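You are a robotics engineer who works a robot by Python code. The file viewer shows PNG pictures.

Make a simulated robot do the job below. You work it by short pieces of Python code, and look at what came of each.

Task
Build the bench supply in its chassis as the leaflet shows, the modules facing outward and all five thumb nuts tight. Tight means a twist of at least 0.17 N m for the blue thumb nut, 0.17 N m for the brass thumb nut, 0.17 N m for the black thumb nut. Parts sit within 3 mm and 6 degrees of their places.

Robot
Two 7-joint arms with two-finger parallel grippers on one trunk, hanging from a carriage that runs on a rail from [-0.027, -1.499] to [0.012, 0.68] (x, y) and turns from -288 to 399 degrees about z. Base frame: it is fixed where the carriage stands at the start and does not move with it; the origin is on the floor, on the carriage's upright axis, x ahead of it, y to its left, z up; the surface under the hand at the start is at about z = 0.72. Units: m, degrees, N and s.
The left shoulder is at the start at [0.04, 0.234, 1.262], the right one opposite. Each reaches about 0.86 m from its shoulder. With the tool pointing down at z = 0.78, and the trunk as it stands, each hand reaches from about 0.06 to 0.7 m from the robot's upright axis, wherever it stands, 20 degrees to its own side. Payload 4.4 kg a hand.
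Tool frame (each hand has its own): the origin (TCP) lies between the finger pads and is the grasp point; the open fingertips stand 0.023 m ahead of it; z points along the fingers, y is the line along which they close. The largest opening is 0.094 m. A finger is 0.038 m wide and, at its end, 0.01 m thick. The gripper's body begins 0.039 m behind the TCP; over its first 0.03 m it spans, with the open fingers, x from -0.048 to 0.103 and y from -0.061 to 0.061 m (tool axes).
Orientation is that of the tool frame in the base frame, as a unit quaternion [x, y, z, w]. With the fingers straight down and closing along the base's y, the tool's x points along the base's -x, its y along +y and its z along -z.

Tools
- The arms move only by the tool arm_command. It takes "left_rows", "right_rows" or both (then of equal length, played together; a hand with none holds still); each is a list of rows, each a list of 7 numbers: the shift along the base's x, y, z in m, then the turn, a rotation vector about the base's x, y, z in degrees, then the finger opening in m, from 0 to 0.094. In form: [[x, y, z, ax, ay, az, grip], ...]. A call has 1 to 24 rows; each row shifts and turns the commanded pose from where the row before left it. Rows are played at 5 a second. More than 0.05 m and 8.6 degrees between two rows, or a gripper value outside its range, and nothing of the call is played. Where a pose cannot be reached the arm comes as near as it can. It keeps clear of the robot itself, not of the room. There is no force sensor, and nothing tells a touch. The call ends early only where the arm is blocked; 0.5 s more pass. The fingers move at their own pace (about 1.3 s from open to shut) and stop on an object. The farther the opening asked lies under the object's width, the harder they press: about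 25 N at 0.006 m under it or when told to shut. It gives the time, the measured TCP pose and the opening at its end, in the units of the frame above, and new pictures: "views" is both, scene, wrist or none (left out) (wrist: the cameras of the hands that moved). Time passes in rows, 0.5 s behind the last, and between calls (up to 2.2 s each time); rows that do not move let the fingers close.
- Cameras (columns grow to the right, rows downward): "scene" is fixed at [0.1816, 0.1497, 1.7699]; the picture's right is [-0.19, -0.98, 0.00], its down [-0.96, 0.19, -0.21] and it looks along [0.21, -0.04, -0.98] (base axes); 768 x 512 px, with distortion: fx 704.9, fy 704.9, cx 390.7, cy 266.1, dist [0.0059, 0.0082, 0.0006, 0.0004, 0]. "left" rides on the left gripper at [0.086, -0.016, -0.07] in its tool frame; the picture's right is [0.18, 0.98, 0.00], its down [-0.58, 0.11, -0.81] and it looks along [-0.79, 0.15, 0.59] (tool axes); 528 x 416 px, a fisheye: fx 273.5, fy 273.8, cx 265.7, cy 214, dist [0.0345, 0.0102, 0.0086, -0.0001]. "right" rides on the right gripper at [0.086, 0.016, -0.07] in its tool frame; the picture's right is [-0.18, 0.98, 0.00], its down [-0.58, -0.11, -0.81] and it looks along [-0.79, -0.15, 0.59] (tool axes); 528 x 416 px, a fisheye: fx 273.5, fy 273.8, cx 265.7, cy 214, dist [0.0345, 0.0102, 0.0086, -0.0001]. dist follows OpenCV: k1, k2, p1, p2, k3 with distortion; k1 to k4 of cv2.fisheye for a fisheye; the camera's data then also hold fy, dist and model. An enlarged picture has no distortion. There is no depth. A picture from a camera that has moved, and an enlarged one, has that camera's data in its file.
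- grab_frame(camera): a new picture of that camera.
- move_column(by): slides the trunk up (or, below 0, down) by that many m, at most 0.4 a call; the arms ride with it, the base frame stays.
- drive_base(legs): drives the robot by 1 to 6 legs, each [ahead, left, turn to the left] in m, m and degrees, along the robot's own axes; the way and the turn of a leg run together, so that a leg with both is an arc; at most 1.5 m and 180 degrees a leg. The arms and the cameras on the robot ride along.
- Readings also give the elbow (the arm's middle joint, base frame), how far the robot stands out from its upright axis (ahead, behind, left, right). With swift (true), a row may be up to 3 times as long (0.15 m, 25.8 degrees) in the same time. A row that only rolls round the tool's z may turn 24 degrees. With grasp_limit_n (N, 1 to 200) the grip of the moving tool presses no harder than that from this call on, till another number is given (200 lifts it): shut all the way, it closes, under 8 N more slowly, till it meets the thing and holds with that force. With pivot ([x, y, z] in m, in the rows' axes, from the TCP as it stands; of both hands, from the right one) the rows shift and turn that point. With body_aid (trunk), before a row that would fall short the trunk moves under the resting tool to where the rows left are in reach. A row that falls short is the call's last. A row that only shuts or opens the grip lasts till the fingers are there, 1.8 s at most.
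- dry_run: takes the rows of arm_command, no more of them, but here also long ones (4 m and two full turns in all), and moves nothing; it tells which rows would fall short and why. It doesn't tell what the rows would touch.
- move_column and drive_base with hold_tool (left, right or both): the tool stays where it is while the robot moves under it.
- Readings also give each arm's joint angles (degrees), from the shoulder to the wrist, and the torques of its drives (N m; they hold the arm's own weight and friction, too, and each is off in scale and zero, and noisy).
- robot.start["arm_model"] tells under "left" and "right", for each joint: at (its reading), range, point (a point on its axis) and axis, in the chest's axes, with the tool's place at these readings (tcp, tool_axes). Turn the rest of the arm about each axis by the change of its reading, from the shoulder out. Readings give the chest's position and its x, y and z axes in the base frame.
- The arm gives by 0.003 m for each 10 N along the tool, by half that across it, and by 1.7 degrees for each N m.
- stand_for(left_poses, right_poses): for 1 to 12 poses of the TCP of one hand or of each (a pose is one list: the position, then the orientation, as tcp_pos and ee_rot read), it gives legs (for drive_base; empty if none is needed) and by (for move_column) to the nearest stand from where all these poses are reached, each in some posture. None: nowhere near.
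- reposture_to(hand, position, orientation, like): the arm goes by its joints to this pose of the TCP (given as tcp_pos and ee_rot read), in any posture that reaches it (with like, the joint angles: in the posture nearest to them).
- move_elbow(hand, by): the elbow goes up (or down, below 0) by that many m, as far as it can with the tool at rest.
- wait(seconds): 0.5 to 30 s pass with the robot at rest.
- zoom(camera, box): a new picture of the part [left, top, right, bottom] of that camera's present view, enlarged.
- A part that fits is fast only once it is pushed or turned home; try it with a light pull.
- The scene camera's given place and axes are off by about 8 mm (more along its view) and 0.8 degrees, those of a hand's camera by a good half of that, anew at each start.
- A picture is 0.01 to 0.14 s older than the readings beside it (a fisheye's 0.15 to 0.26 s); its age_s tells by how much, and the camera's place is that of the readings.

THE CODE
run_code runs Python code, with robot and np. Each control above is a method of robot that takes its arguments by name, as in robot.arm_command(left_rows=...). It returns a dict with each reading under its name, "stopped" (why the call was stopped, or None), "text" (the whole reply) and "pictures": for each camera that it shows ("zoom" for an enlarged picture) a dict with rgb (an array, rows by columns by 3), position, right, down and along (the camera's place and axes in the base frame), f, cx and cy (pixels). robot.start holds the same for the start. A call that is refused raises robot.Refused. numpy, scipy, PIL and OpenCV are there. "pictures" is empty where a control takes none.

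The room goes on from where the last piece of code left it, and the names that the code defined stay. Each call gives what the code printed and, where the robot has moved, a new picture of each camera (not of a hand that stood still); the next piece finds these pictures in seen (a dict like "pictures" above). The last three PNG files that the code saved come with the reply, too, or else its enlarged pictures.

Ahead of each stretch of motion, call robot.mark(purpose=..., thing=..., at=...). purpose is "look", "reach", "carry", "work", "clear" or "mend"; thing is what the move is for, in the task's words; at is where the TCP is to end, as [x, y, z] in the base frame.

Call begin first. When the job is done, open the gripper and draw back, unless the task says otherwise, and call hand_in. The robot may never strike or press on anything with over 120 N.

Request:
begin()

```text
The code runs in /workdir/runs/start0.
time: 0.0
left_tcp_pos: [0.2781, 0.3532, 1.0045]
left_ee_rot: [0.0, 1.0, -0.001, 0.0]
left_width: 0.0942
left_joint angles: [-8.1, 54.4, 4.4, 143.6, 63.6, -114.7, 43.7]
left_joint torques: [6.36, 12.47, 6.0, 2.58, 0.08, 0.09, 0.02]
left_elbow: [0.0436, 0.5405, 1.0426]
right_tcp_pos: [0.5155, 0.0506, 1.0871]
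right_ee_rot: [0.0, 1.0, 0.0, 0.0]
right_width: 0.094
right_joint angles: [66.0, 2.5, -59.1, 86.1, 61.1, -115.2, 70.4]
right_joint torques: [22.26, -2.96, 6.23, 3.99, 0.21, 0.07, -0.01]
right_elbow: [0.3925, -0.2223, 1.1217]
trunk travel left (down, up): [-0.399, 0.371]
robot x, y, heading: [0.0004, 0.0032, 0.1]
stands out: [0.566, 0.094, 0.625, 0.306]
chest position: [0.0008, -0.0005, 1.2623]
chest axes: [[1.0, 0.0, 0.0], [0.0, 1.0, 0.0], [0.0, 0.0, 1.0]]
at 0 s; pictures: scene, right, left
```

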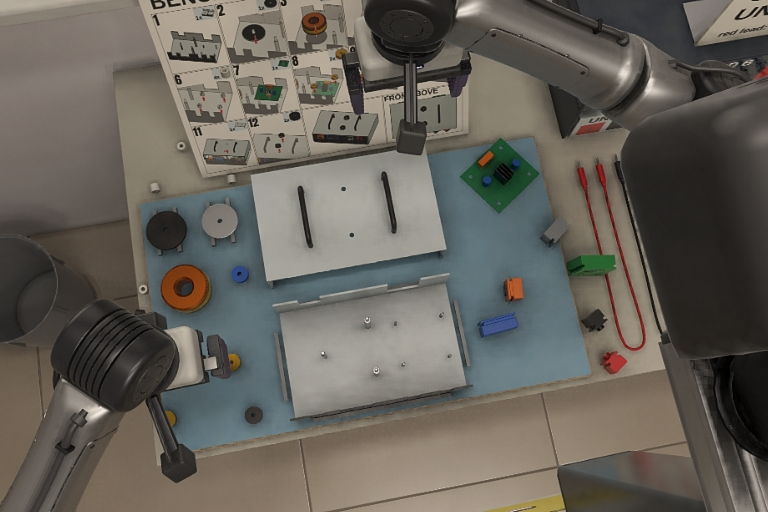

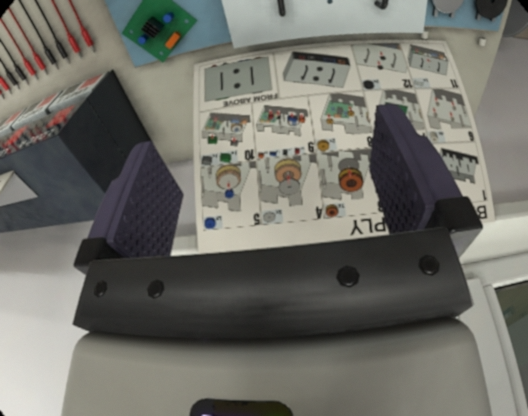

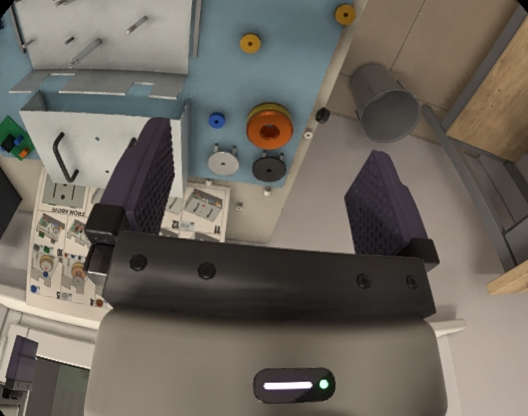

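```python
import os, json
print(robot.start.keys())
print(robot.start['text'] if 'text' in robot.start else '')
print(robot.start['arm_model'])
for k,v in robot.start['pictures'].items():
    print(k,{a:(b if a!='rgb' else b.shape) for a,b in v.items()})
from PIL import Image
def zs(cam,box,name):
    r=robot.zoom(camera=cam,box=box)
    p=r['pictures']['zoom']
    Image.fromarray(p['rgb']).save(name)
    return p
p=zs('scene',[140,0,310,115],'a.png'); print({a:(b if a!='rgb' else b.shape) for a,b in p.items()})
p=zs('scene',[160,70,330,185],'b.png')
p=zs('scene',[290,50,480,180],'c.png')
```

```text
dict_keys(['stopped', 'text', 'time', 'left_tcp_pos', 'left_ee_rot', 'left_width', 'left_joint angles', 'left_joint torques', 'left_elbow', 'right_tcp_pos', 'right_ee_rot', 'right_width', 'right_joint angles', 'right_joint torques', 'right_elbow', 'trunk travel left (down, up)', 'robot x, y, heading', 'stands out', 'chest position', 'chest axes', 'pictures', 'arm_model'])
time: 0.0
left_tcp_pos: [0.2781, 0.3532, 1.0045]
left_ee_rot: [0.0, 1.0, -0.001, 0.0]
left_width: 0.0942
left_joint angles: [-8.1, 54.4, 4.4, 143.6, 63.6, -114.7, 43.7]
left_joint torques: [6.36, 12.47, 6.0, 2.58, 0.08, 0.09, 0.02]
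left_elbow: [0.0436, 0.5405, 1.0426]
right_tcp_pos: [0.5155, 0.0506, 1.0871]
right_ee_rot: [0.0, 1.0, 0.0, 0.0]
right_width: 0.094
right_joint angles: [66.0, 2.5, -59.1, 86.1, 61.1, -115.2, 70.4]
right_joint torques: [22.26, -2.96, 6.23, 3.99, 0.21, 0.07, -0.01]
right_elbow: [0.3925, -0.2223, 1.1217]
trunk travel left (down, up): [-0.399, 0.371]
robot x, y, heading: [0.0004, 0.0032, 0.1]
stands out: [0.566, 0.094, 0.625, 0.306]
chest position: [0.0008, -0.0005, 1.2623]
chest axes: [[1.0, 0.0, 0.0], [0.0, 1.0, 0.0], [0.0, 0.0, 1.0]]
{'left': {'at': [-8.07, 54.43, 4.41, 143.57, 63.57, -114.67, 43.72], 'range': [[-66.0, 170.0], [-23.0, 147.0], [-147.0, 147.0], [2.0, 144.0], [-164.0, 164.0], [-115.0, 115.0], [-172.0, 172.0]], 'point': [[0.04, 0.1614, 0.0], [0.04, 0.2343, 0.0], [0.0308, 0.3257, -0.0647], [0.0406, 0.5404, -0.2181], [0.1326, 0.4912, -0.1873], [0.278, 0.3522, -0.095], [0.278, 0.3522, -0.15]], 'axis': [[0.0, -1.0, 0.0], [0.9901, 0.0, -0.1403], [0.0816, -0.8134, 0.576], [-0.0377, -0.58, -0.8137], [-0.6572, 0.6279, -0.4171], [-0.6909, -0.7229, 0.0004], [0.0005, 0.0001, 1.0]], 'slides': [False, False, False, False, False, False, False], 'tcp': [0.2779, 0.3522, -0.257], 'tool_axes': [[-1.0, -0.0003, 0.0005], [-0.0003, 1.0, -0.0001], [-0.0005, -0.0001, -1.0]]}, 'right': {'at': [65.98, 2.46, -59.11, 86.09, 61.14, -115.17, 70.36], 'range': [[-66.0, 170.0], [-23.0, 147.0], [-147.0, 147.0], [2.0, 144.0], [-164.0, 164.0], [-115.0, 115.0], [-172.0, 172.0]], 'point': [[0.04, -0.1614, 0.0], [0.04, -0.2344, 0.0], [0.1425, -0.2392, -0.0457], [0.3893, -0.2236, -0.1381], [0.449, -0.138, -0.1074], [0.5163, 0.0507, -0.0133], [0.5163, 0.0507, -0.0683]], 'axis': [[0.0, -1.0, 0.0], [-0.407, 0.0, -0.9134], [0.9126, -0.0429, -0.4066], [0.3292, -0.5129, 0.7928], [0.3042, 0.8525, 0.4252],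 [0.9418, -0.3362, 0.0003], [0.0002, -0.0002, -1.0]], 'slides': [False, False, False, False, False, False, False], 'tcp': [0.5163, 0.0507, -0.1753], 'tool_axes': [[-1.0, 0.0, -0.0002], [0.0, 1.0, -0.0002], [0.0002, -0.0002, -1.0]]}}
scene {'position': array([0.1816, 0.1497, 1.7699]), 'right': array([-0.1946, -0.9809,  0.    ]), 'down': array([-0.9587,  0.1902, -0.2115]), 'along': array([ 0.2075, -0.0412, -0.9774]), 'f': 704.9, 'cx': 390.7, 'cy': 266.1, 'fy': 704.9, 'dist': array([0.0059, 0.0082, 0.0006, 0.0004, 0.    ]), 'model': 'radial', 'age_s': 0.064, 'rgb': (512, 768, 3)}
right {'position': array([0.4294, 0.0669, 1.1565]), 'right': array([ 1.845e-01,  9.828e-01, -5.000e-04]), 'down': array([ 0.5798, -0.1085,  0.8076]), 'along': array([ 0.7936, -0.1493, -0.5898]), 'f': 273.5, 'cx': 265.7, 'cy': 214.0, 'fy': 273.8, 'dist': array([ 0.0345,  0.0102,  0.0086, -0.0001]), 'model': 'fisheye', 'age_s': 0.2, 'rgb': (416, 528, 3)}
left {'position': array([0.192 , 0.3359, 1.0753]), 'right': array([-1.826e-01,  9.832e-01,  1.000e-04]), 'down': array([0.5816, 0.1079, 0.8062]), 'along': array([ 0.7927,  0.1473, -0.5916]), 'f': 273.5, 'cx': 265.7, 'cy': 214.0, 'fy': 273.8, 'dist': array([ 0.0345,  0.0102,  0.0086, -0.0001]), 'model': 'fisheye', 'age_s': 0.194, 'rgb': (416, 528, 3)}
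{'position': array([0.1816, 0.1497, 1.7699]), 'right': array([-0.1946, -0.9809,  0.    ]), 'down': array([-0.9587,  0.1902, -0.2115]), 'along': array([ 0.2075, -0.0412, -0.9774]), 'f': 3141.0, 'cx': 1122.0, 'cy': 1185.2, 'age_s': 0.064, 'rgb': (512, 768, 3)}
at 0 s; pictures: a.png, b.png, c.png
```

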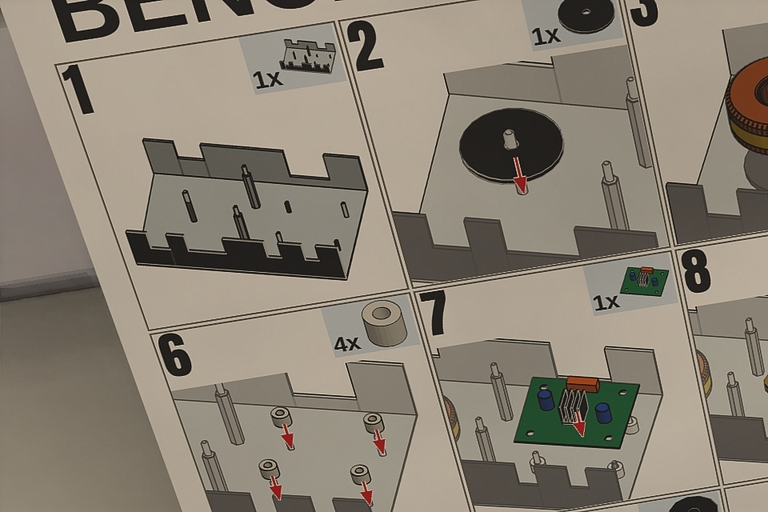

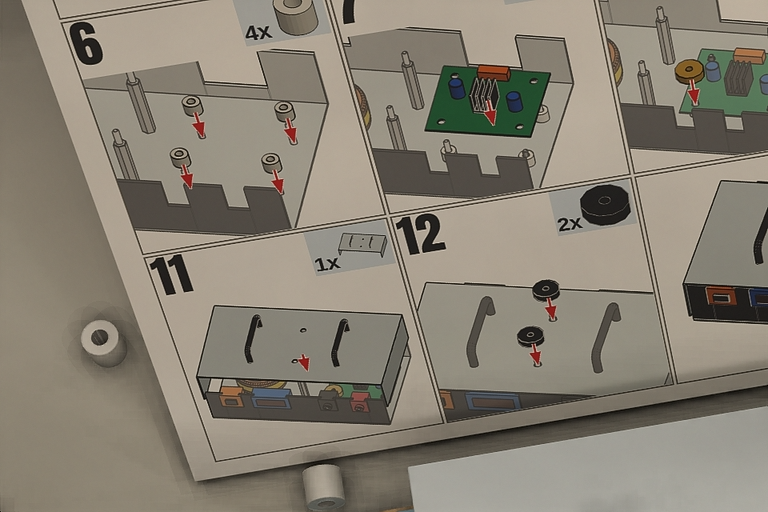

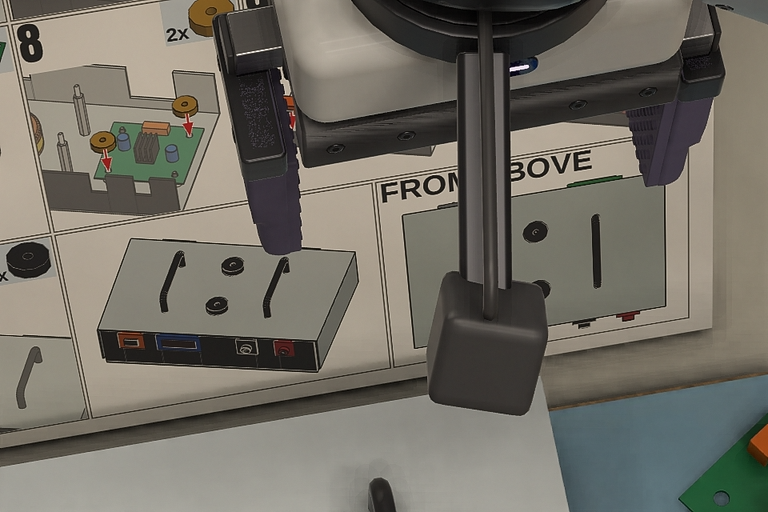

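```python
def zs(cam,box,name,rot=False,scale=1):
    r=robot.zoom(camera=cam,box=box)
    p=r['pictures']['zoom']
    im=Image.fromarray(p['rgb'])
    if rot: im=im.rotate(180)
    if scale!=1: im=im.resize((int(im.width*scale),int(im.height*scale)),Image.LANCZOS)
    im.save(name)
    return p
p=zs('right',[190,140,310,235],'a.png',True,1.6)
p=zs('right',[190,85,320,175],'b.png',True,1.6)
p=zs('right',[280,130,400,225],'c.png',True,1.6)
```

```text
at 0 s; pictures: a.png, b.png, c.png
```

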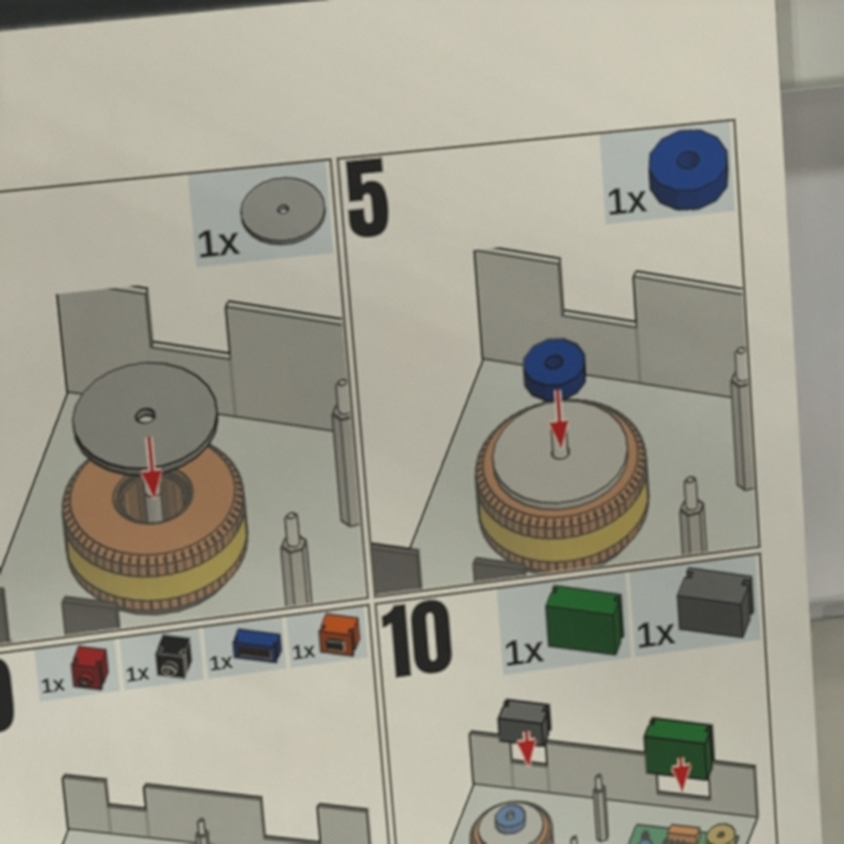

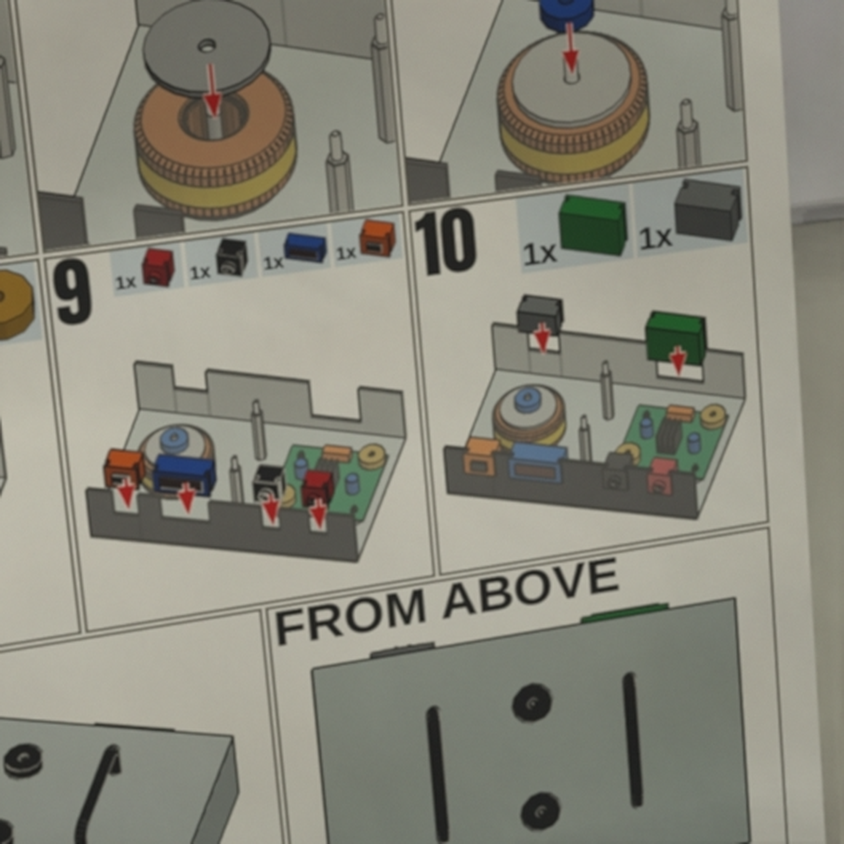

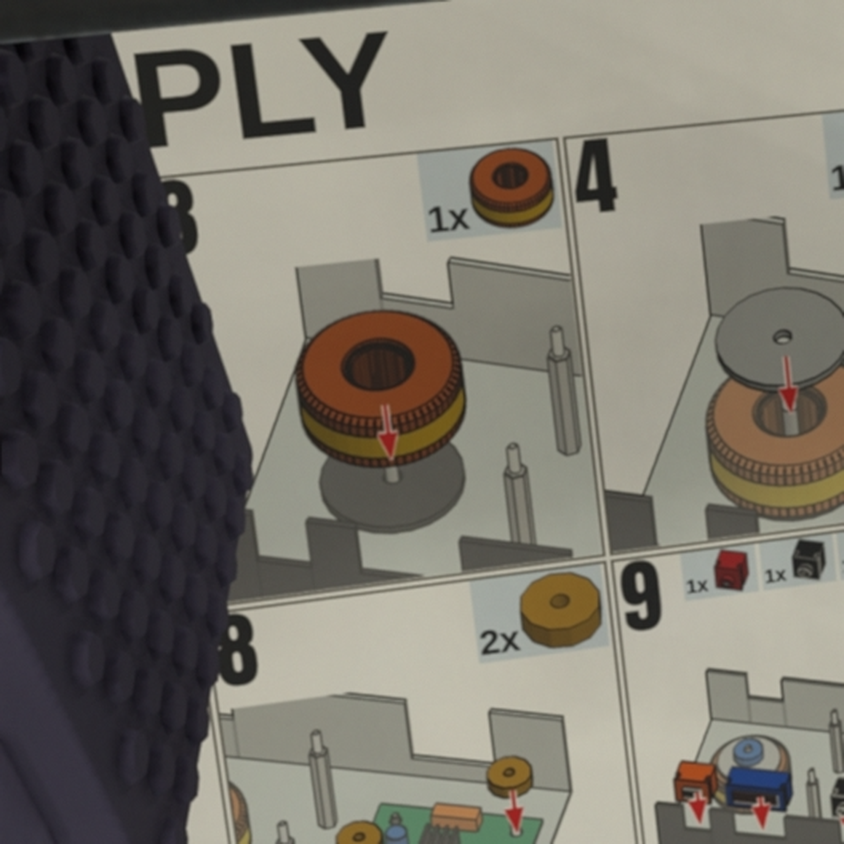

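```python
p=zs('scene',[260,265,480,425],'a.png',False,1.5)
p=zs('scene',[120,165,300,325],'b.png',False,1.5)
p=zs('scene',[460,200,650,385],'c.png',False,1.5)
```

```text
at 0 s; pictures: a.png, b.png, c.png
```

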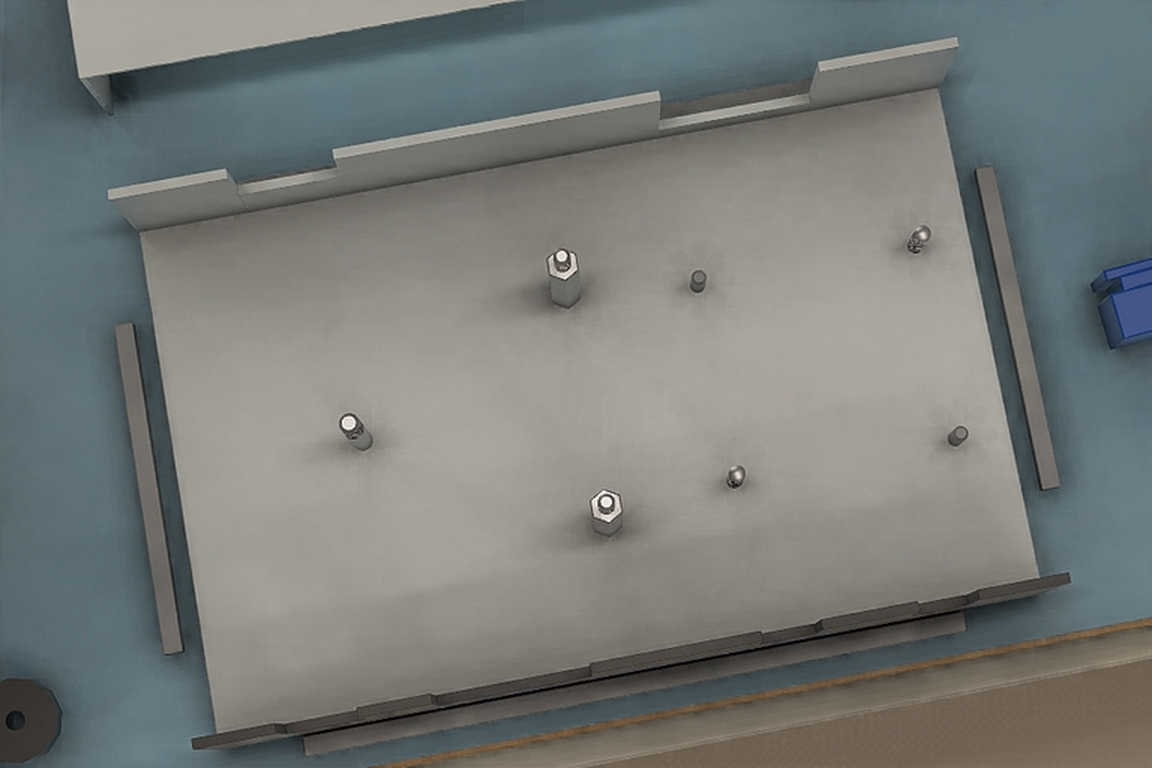

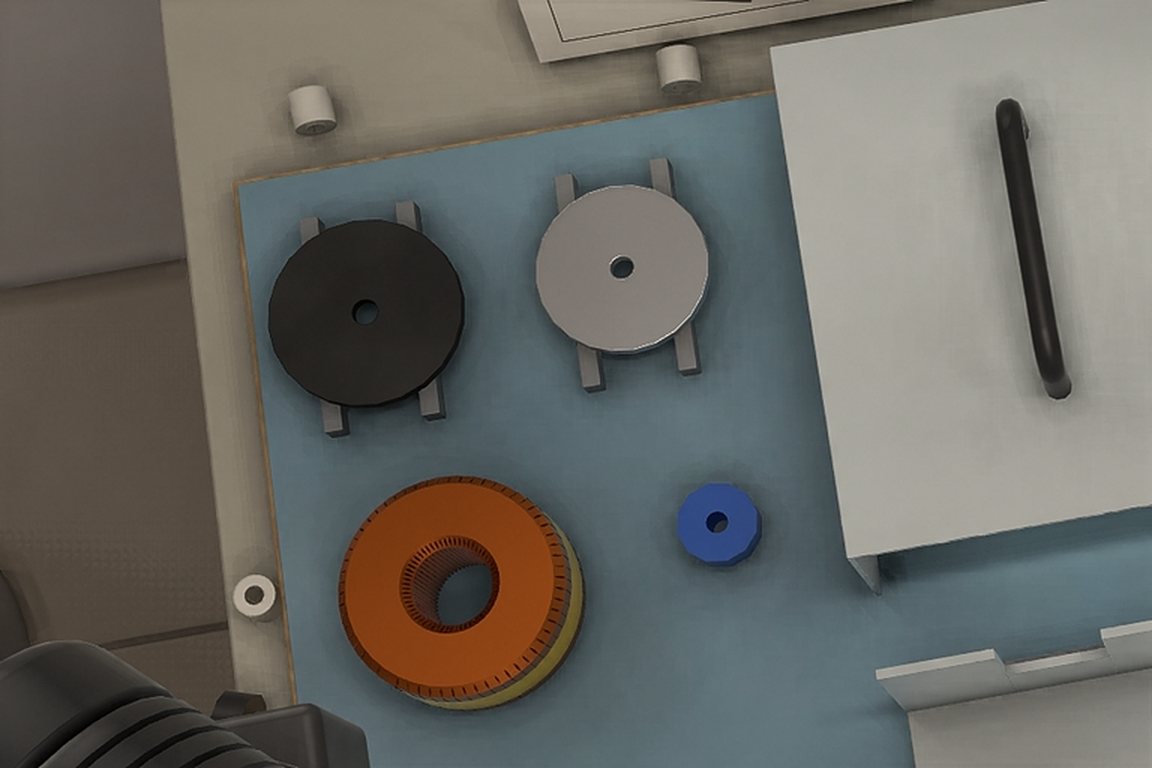

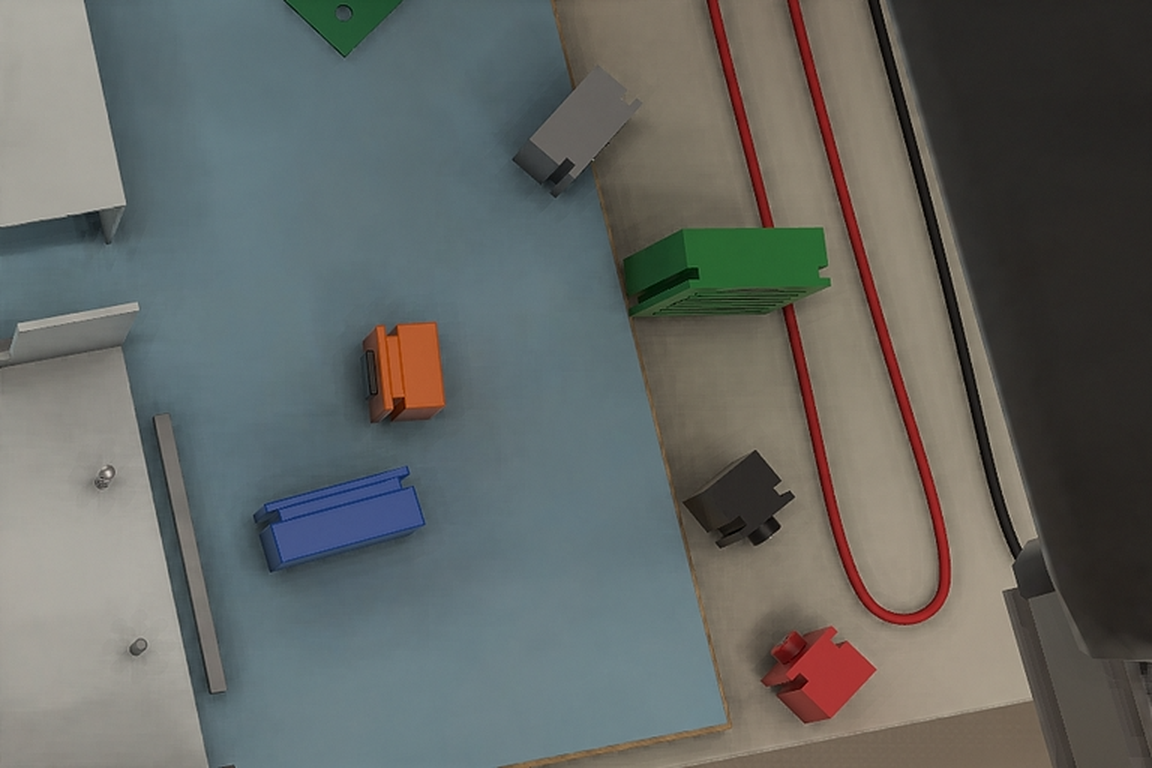

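```python
p=zs('scene',[470,265,545,345],'a.png',False,1.5)
p=zs('scene',[530,205,625,290],'b.png',False,1.5)
p=zs('scene',[570,300,640,380],'c.png',False,1.5)
```

```text
at 0 s; pictures: a.png, b.png, c.png
```

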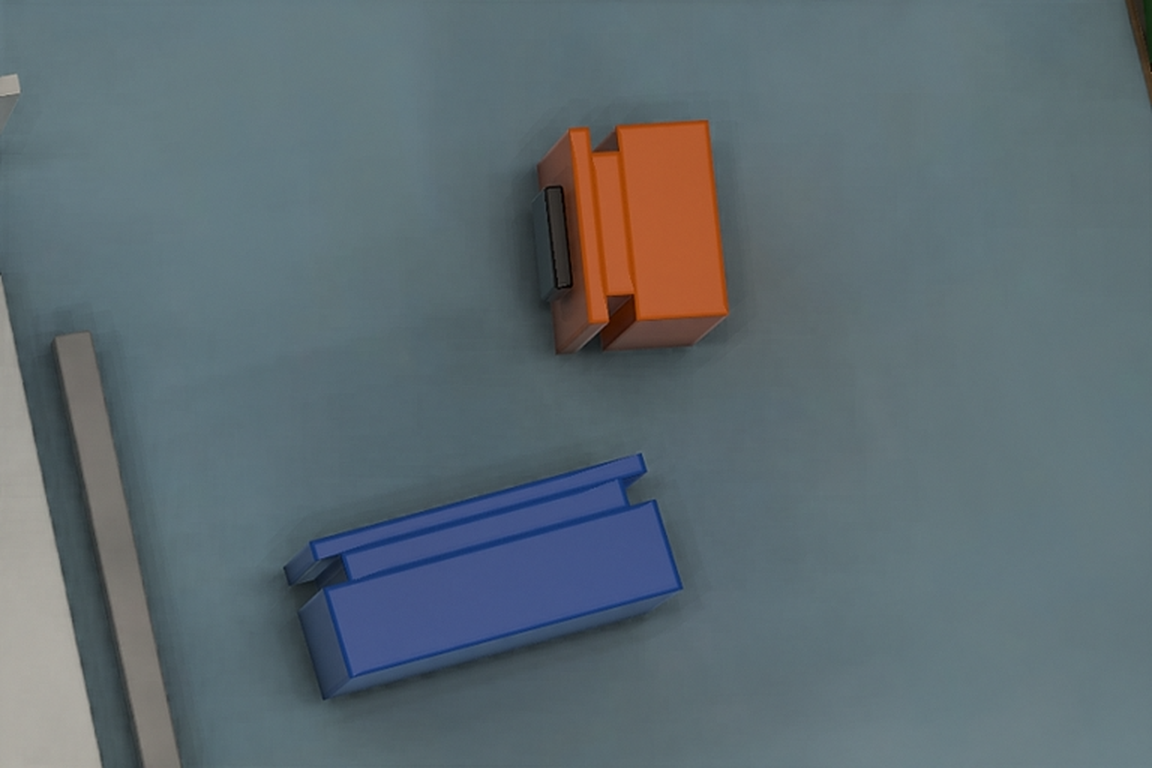

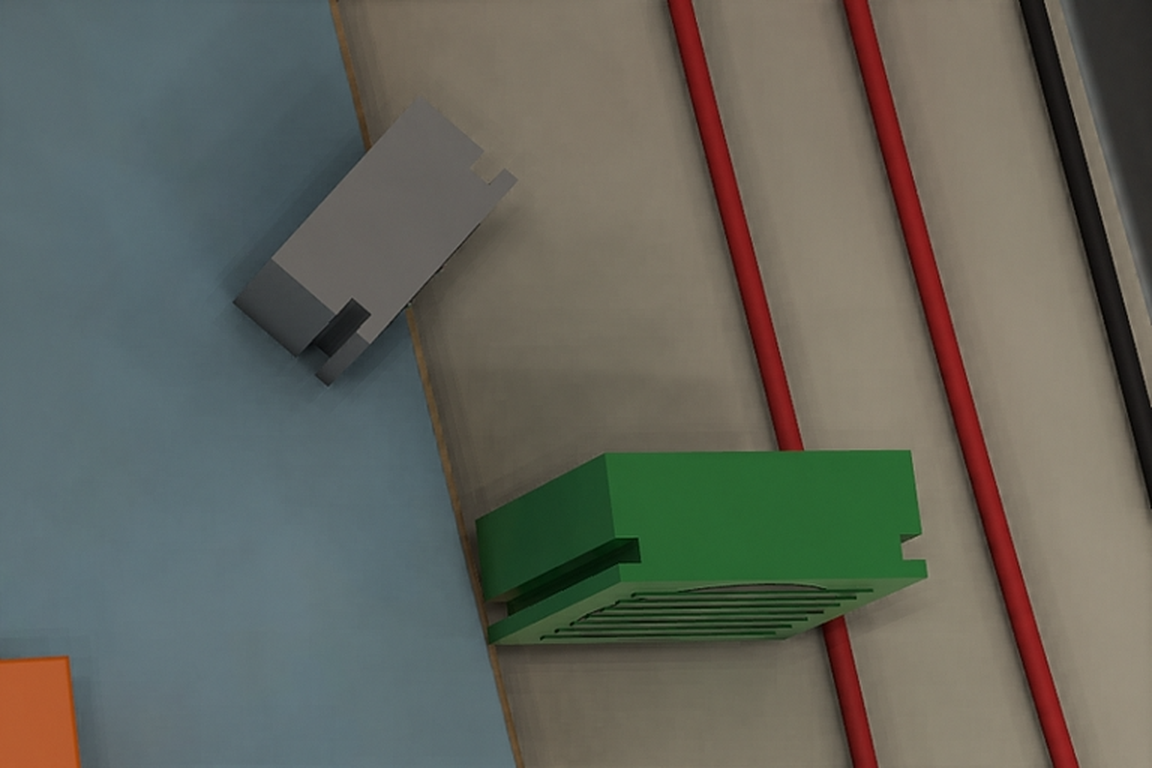

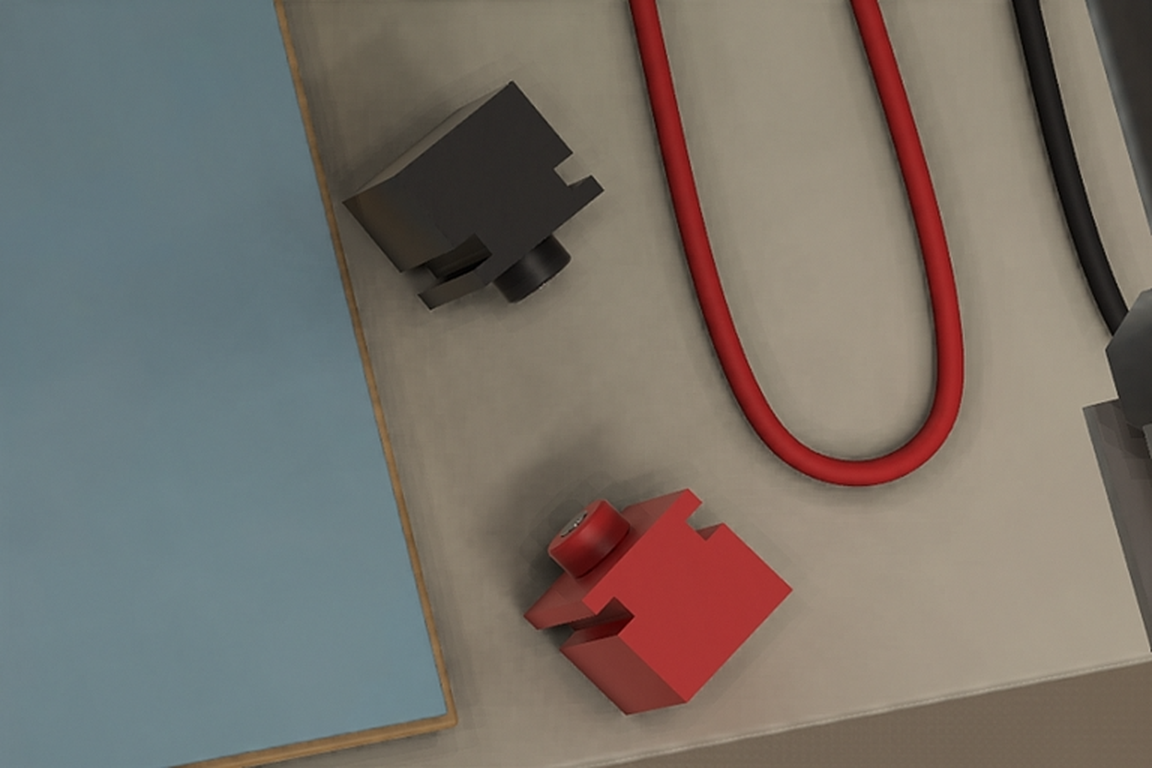

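```python
p=zs('scene',[450,130,560,220],'a.png',False,1.5)
p=zs('scene',[140,335,290,450],'b.png',False,1.5)
p=zs('left',[190,0,380,215],'c.png',False,1.5)
```

```text
at 0 s; pictures: a.png, b.png, c.png
```

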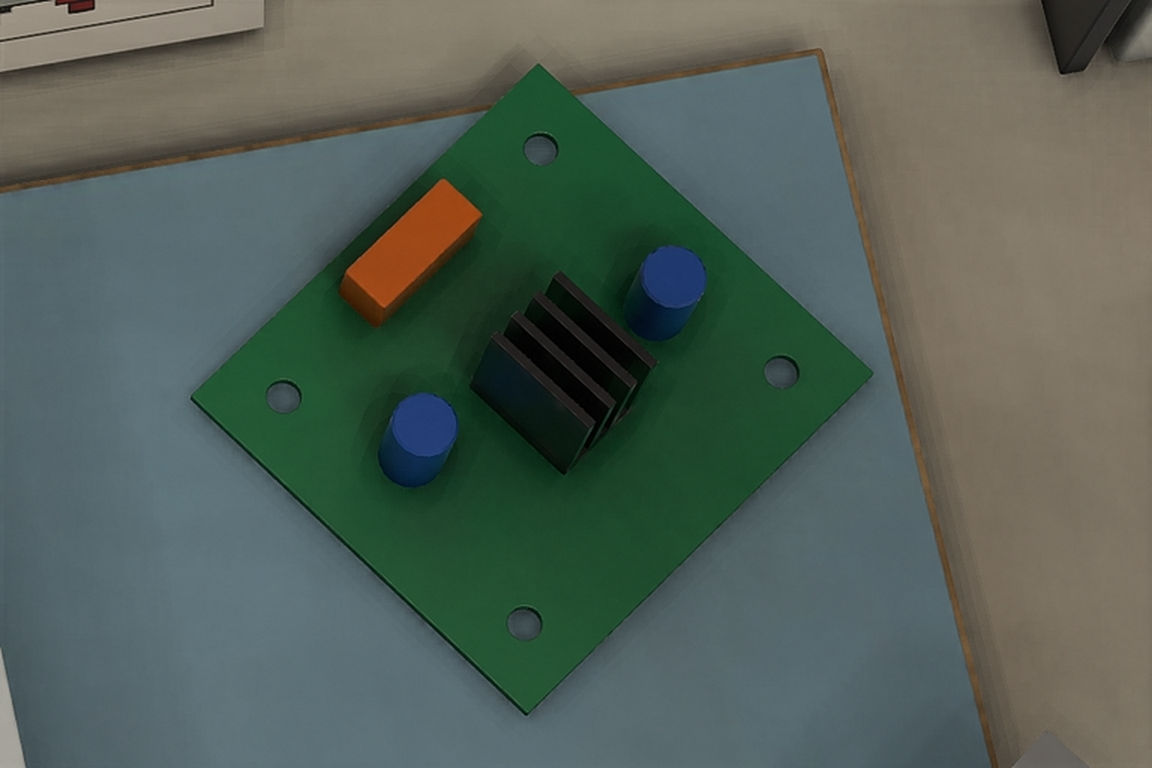

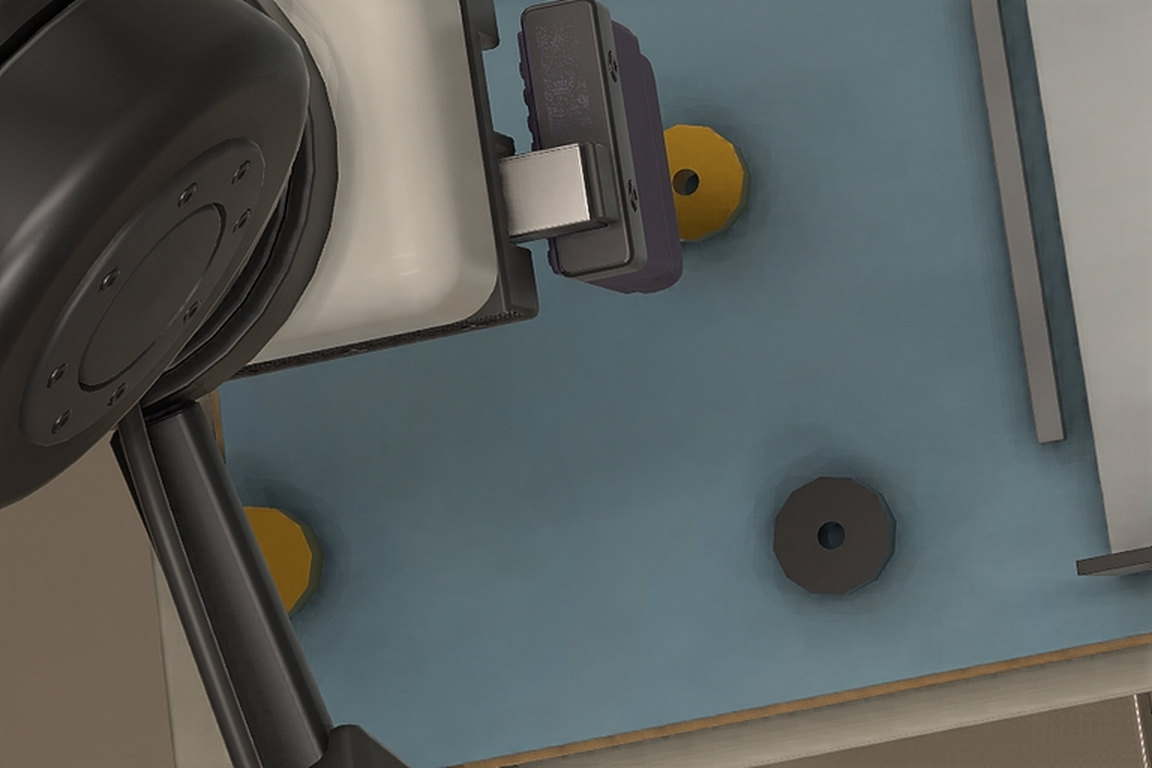

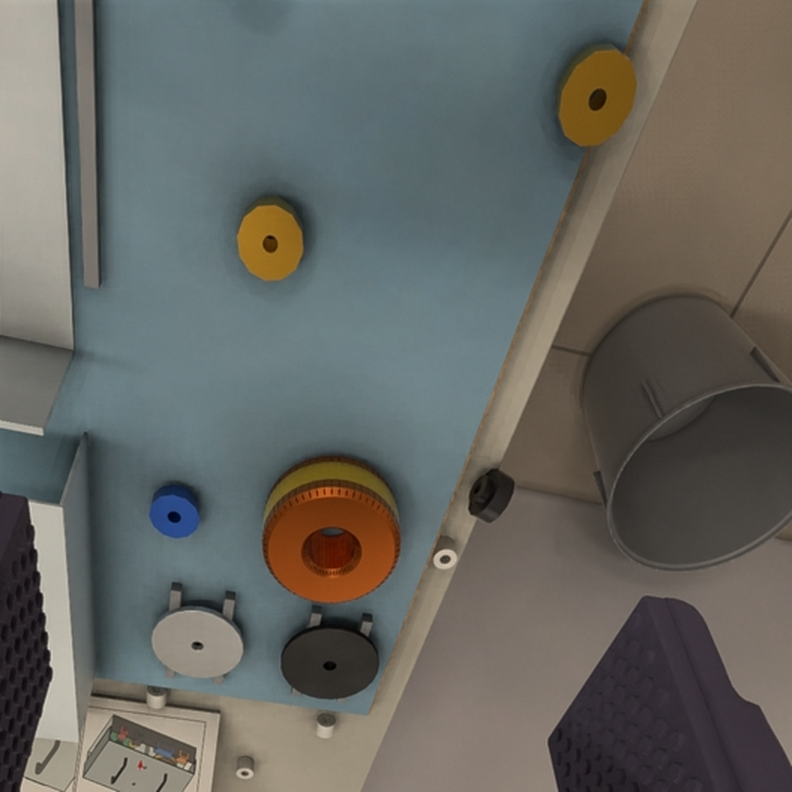

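```python
p=zs('left',[290,90,350,150],'a.png',False,1.2)
p=zs('left',[200,160,290,220],'b.png',False,1.2)
p=zs('left',[0,0,220,130],'c.png',False,1.5)
```

```text
at 0 s; pictures: a.png, b.png, c.png
```

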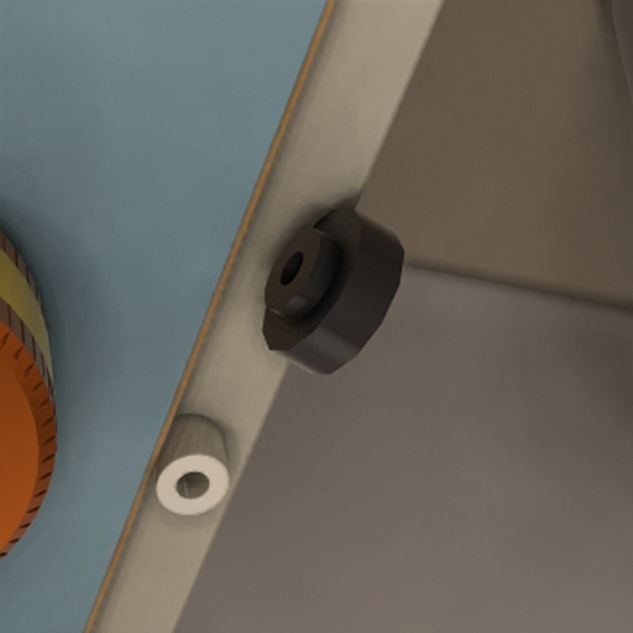

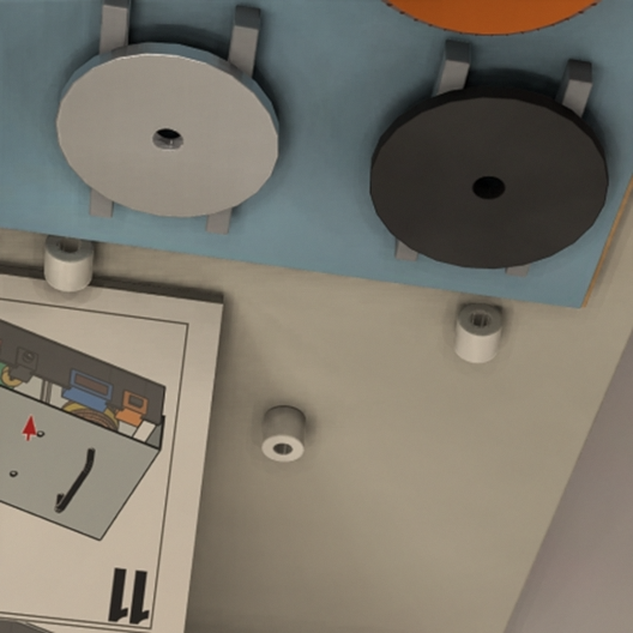

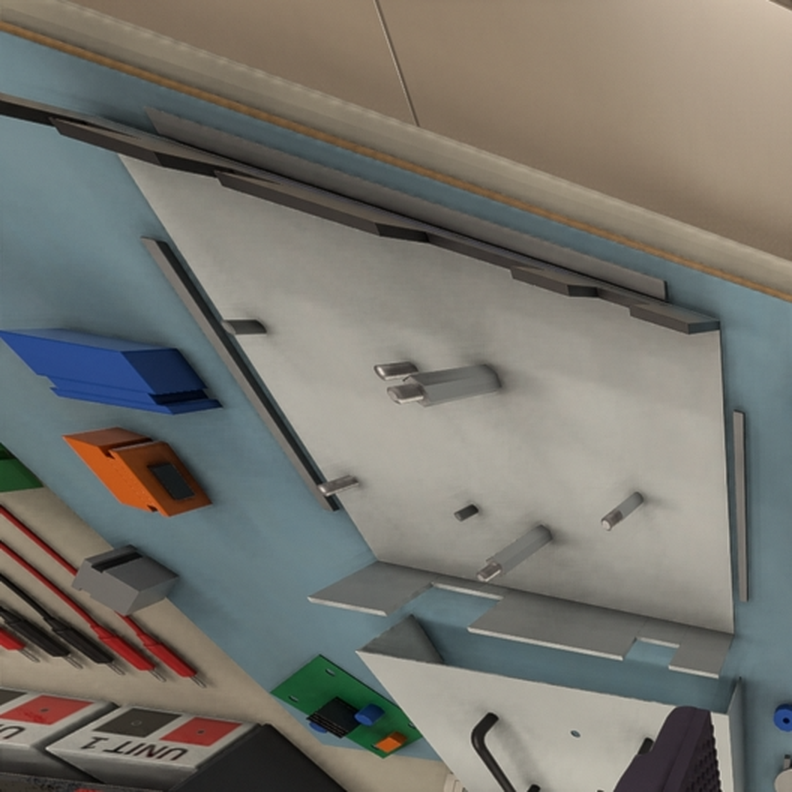

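```python
lib = r'''
import numpy as np, cv2, pickle, os
from PIL import Image, ImageDraw
from scipy.spatial.transform import Rotation as Rot
from scipy.optimize import least_squares
np.set_printoptions(precision=4,suppress=True,linewidth=160)
def camR(p):
    R=np.array([p['right'],p['down'],p['along']],float).T
    U,_,Vt=np.linalg.svd(R); return U@Vt
def pix2cam(p,uv):
    uv=np.atleast_2d(np.array(uv,float))
    m=p.get('model')
    K=np.array([[p['f'],0,p['cx']],[0,p.get('fy',p['f']),p['cy']],[0,0,1]])
    if m=='fisheye': n=cv2.fisheye.undistortPoints(uv.reshape(-1,1,2),K,np.array(p['dist'],float)).reshape(-1,2)
    elif m=='radial': n=cv2.undistortPoints(uv.reshape(-1,1,2),K,np.array(p['dist'],float)).reshape(-1,2)
    else: n=(uv-[p['cx'],p['cy']])/p['f']
    d=np.c_[n,np.ones(len(n))]; return d/np.linalg.norm(d,axis=1)[:,None]
def cam2pix(p,X):
    X=np.atleast_2d(np.array(X,float)); m=p.get('model')
    if m=='fisheye':
        r=np.hypot(X[:,0],X[:,1])+1e-12; th=np.arctan2(r,X[:,2]); k=p['dist']
        td=th*(1+k[0]*th**2+k[1]*th**4+k[2]*th**6+k[3]*th**8)
        return np.c_[p['f']*td*X[:,0]/r+p['cx'],p['fy']*td*X[:,1]/r+p['cy']]
    if m=='radial':
        K=np.array([[p['f'],0,p['cx']],[0,p.get('fy',p['f']),p['cy']],[0,0,1]])
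        return cv2.projectPoints(X.reshape(-1,1,3),np.zeros(3),np.zeros(3),K,np.array(p['dist'],float))[0].reshape(-1,2)
    return X[:,:2]/X[:,2:]*p['f']+[p['cx'],p['cy']]
'''
open('lib.py','w').write(lib); exec(lib)
CORR={'scene':np.zeros(6),'left':np.zeros(6),'right':np.zeros(6)}   # camera-frame shift, rotvec
def pose(p,corr=None):
    c=(corr or CORR)[p['cam']]; R=camR(p)
    return np.array(p['position'])+R@c[:3], R@Rot.from_rotvec(c[3:]).as_matrix()
def proj(p,X,corr=None):
    o,R=pose(p,corr); return cam2pix(p,(np.atleast_2d(X)-o)@R)
def ray(p,uv):
    o,R=pose(p); return o,pix2cam(p,uv)@R.T
def onz(p,uv,z):
    o,d=ray(p,uv); X=o+d*((z-o[2])/d[:,2])[:,None]; return X[0] if len(X)==1 else X
def tri(*obs):
    A=np.zeros((3,3));b=np.zeros(3);L=[]
    for p,uv in obs:
        o,d=ray(p,uv);d=d[0];M=np.eye(3)-np.outer(d,d);A+=M;b+=M@o;L.append((o,M))
    X=np.linalg.solve(A,b); return X,[round(1000*float(np.linalg.norm(M@(X-o))),2) for o,M in L]
PIC={}
def Z(cam,box,key,save=None,scale=1.5):
    r=robot.zoom(camera=cam,box=[int(round(b)) for b in box]); p=dict(r['pictures']['zoom']); p['cam']=cam
    if scale!=1:
        h,w=p['rgb'].shape[:2]
        p['rgb']=np.array(Image.fromarray(p['rgb']).resize((int(w*scale),int(h*scale)),Image.BICUBIC))
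        p['f']*=scale;p['cx']=(p['cx']+.5)*scale-.5;p['cy']=(p['cy']+.5)*scale-.5
    PIC[key]=p
    if save: Image.fromarray(p['rgb']).save(save)
    return p
def G(cam):
    r=robot.grab_frame(camera=cam); p=dict(r['pictures'][cam]); p['cam']=cam; return p
S0=G('scene');L0=G('left');R0=G('right')
r=robot.zoom(camera='left',box=[100,50,200,150]); print(r.keys()); print({a:(b if a!='rgb' else b.shape) for a,b in r['pictures']['zoom'].items()}); print(r['text'])
print({a:(b if a!='rgb' else b.shape) for a,b in L0.items()})
for n,uv,z in [('pad',(166,230),.735),('disc',(220,221),.735),('tor',(184,287),.755),('blue',(240,274),.735),('stud',(323,354),.765),('post1',(367,320),.79),('post2',(376,370),.79),('s_rl',(395,323),.74),('s_rr',(441,315),.75),('s_fl',(403,364),.75),('s_fr',(449,356),.74),('pcb',(499,176),.725),('red',(614,363),.745),('green',(595,260),.77),('blk',(254,414),.735),('sp1',(181,146),.73),('sp2',(155,187),.727),('sp3',(231,178),.727),('sp4',(143,289),.73),('cRL',(273,305),.78),('cRR',(449,274),.78),('cFL',(291,420),.78),('cFR',(473,385),.78)]:
    print(n,onz(S0,uv,z))
```

```text
dict_keys(['stopped', 'text', '3.69 times; it has an f, cx and cy of its own', 'pictures'])
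{'position': array([0.192 , 0.3359, 1.0753]), 'right': array([-0.1826,  0.9832,  0.0001]), 'down': array([0.5816, 0.1079, 0.8062]), 'along': array([ 0.7927,  0.1473, -0.5916]), 'f': 1008.8, 'cx': 778.5, 'cy': 770.7, 'age_s': 0.194, 'rgb': (528, 528, 3)}
3.69 times; it has an f, cx and cy of its own
{'position': array([0.192 , 0.3359, 1.0753]), 'right': array([-0.1826,  0.9832,  0.0001]), 'down': array([0.5816, 0.1079, 0.8062]), 'along': array([ 0.7927,  0.1473, -0.5916]), 'f': 273.5, 'cx': 265.7, 'cy': 214.0, 'fy': 273.8, 'dist': array([ 0.0345,  0.0102,  0.0086, -0.0001]), 'model': 'fisheye', 'age_s': 0.194, 'rgb': (416, 528, 3), 'cam': 'left'}
pad [0.5228 0.4299 0.735 ]
disc [0.5209 0.3475 0.735 ]
tor [0.4253 0.4097 0.755 ]
blue [0.4334 0.3299 0.735 ]
stud [0.2884 0.2265 0.765 ]
post1 [0.3204 0.156  0.79  ]
post2 [0.2499 0.1568 0.79  ]
s_rl [0.3151 0.1168 0.74  ]
s_rr [0.3123 0.049  0.75  ]
s_fl [0.2535 0.1174 0.75  ]
s_fr [0.2525 0.0492 0.74  ]
pcb [ 0.5116 -0.0879  0.725 ]
red [ 0.1962 -0.1817  0.745 ]
green [ 0.345  -0.1853  0.77  ]
blk [0.2264 0.341  0.735 ]
sp1 [0.6552 0.3907 0.73  ]
sp2 [0.5973 0.4399 0.727 ]
sp3 [0.5889 0.3222 0.727 ]
sp4 [0.4402 0.4767 0.73  ]
cRL [0.3688 0.2829 0.78  ]
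cRR [0.3641 0.0283 0.78  ]
cFL [0.2066 0.2841 0.78  ]
cFR [0.2042 0.029  0.78  ]
at 0 s; pictures: 023_zoom.png
```

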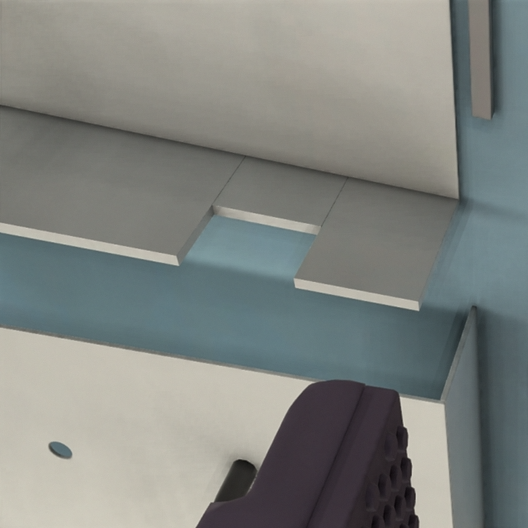

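```python
import time
t=time.time()
p=Z('left',[330,130,450,280],'lf1','a.png',1.6)
p=Z('left',[80,105,200,255],'lf2','b.png',1.6)
p=Z('scene',[335,40,480,160],'sf','c.png',1.5)
print(time.time()-t)
```

```text
5.716017484664917
at 0 s; pictures: a.png, b.png, c.png
```

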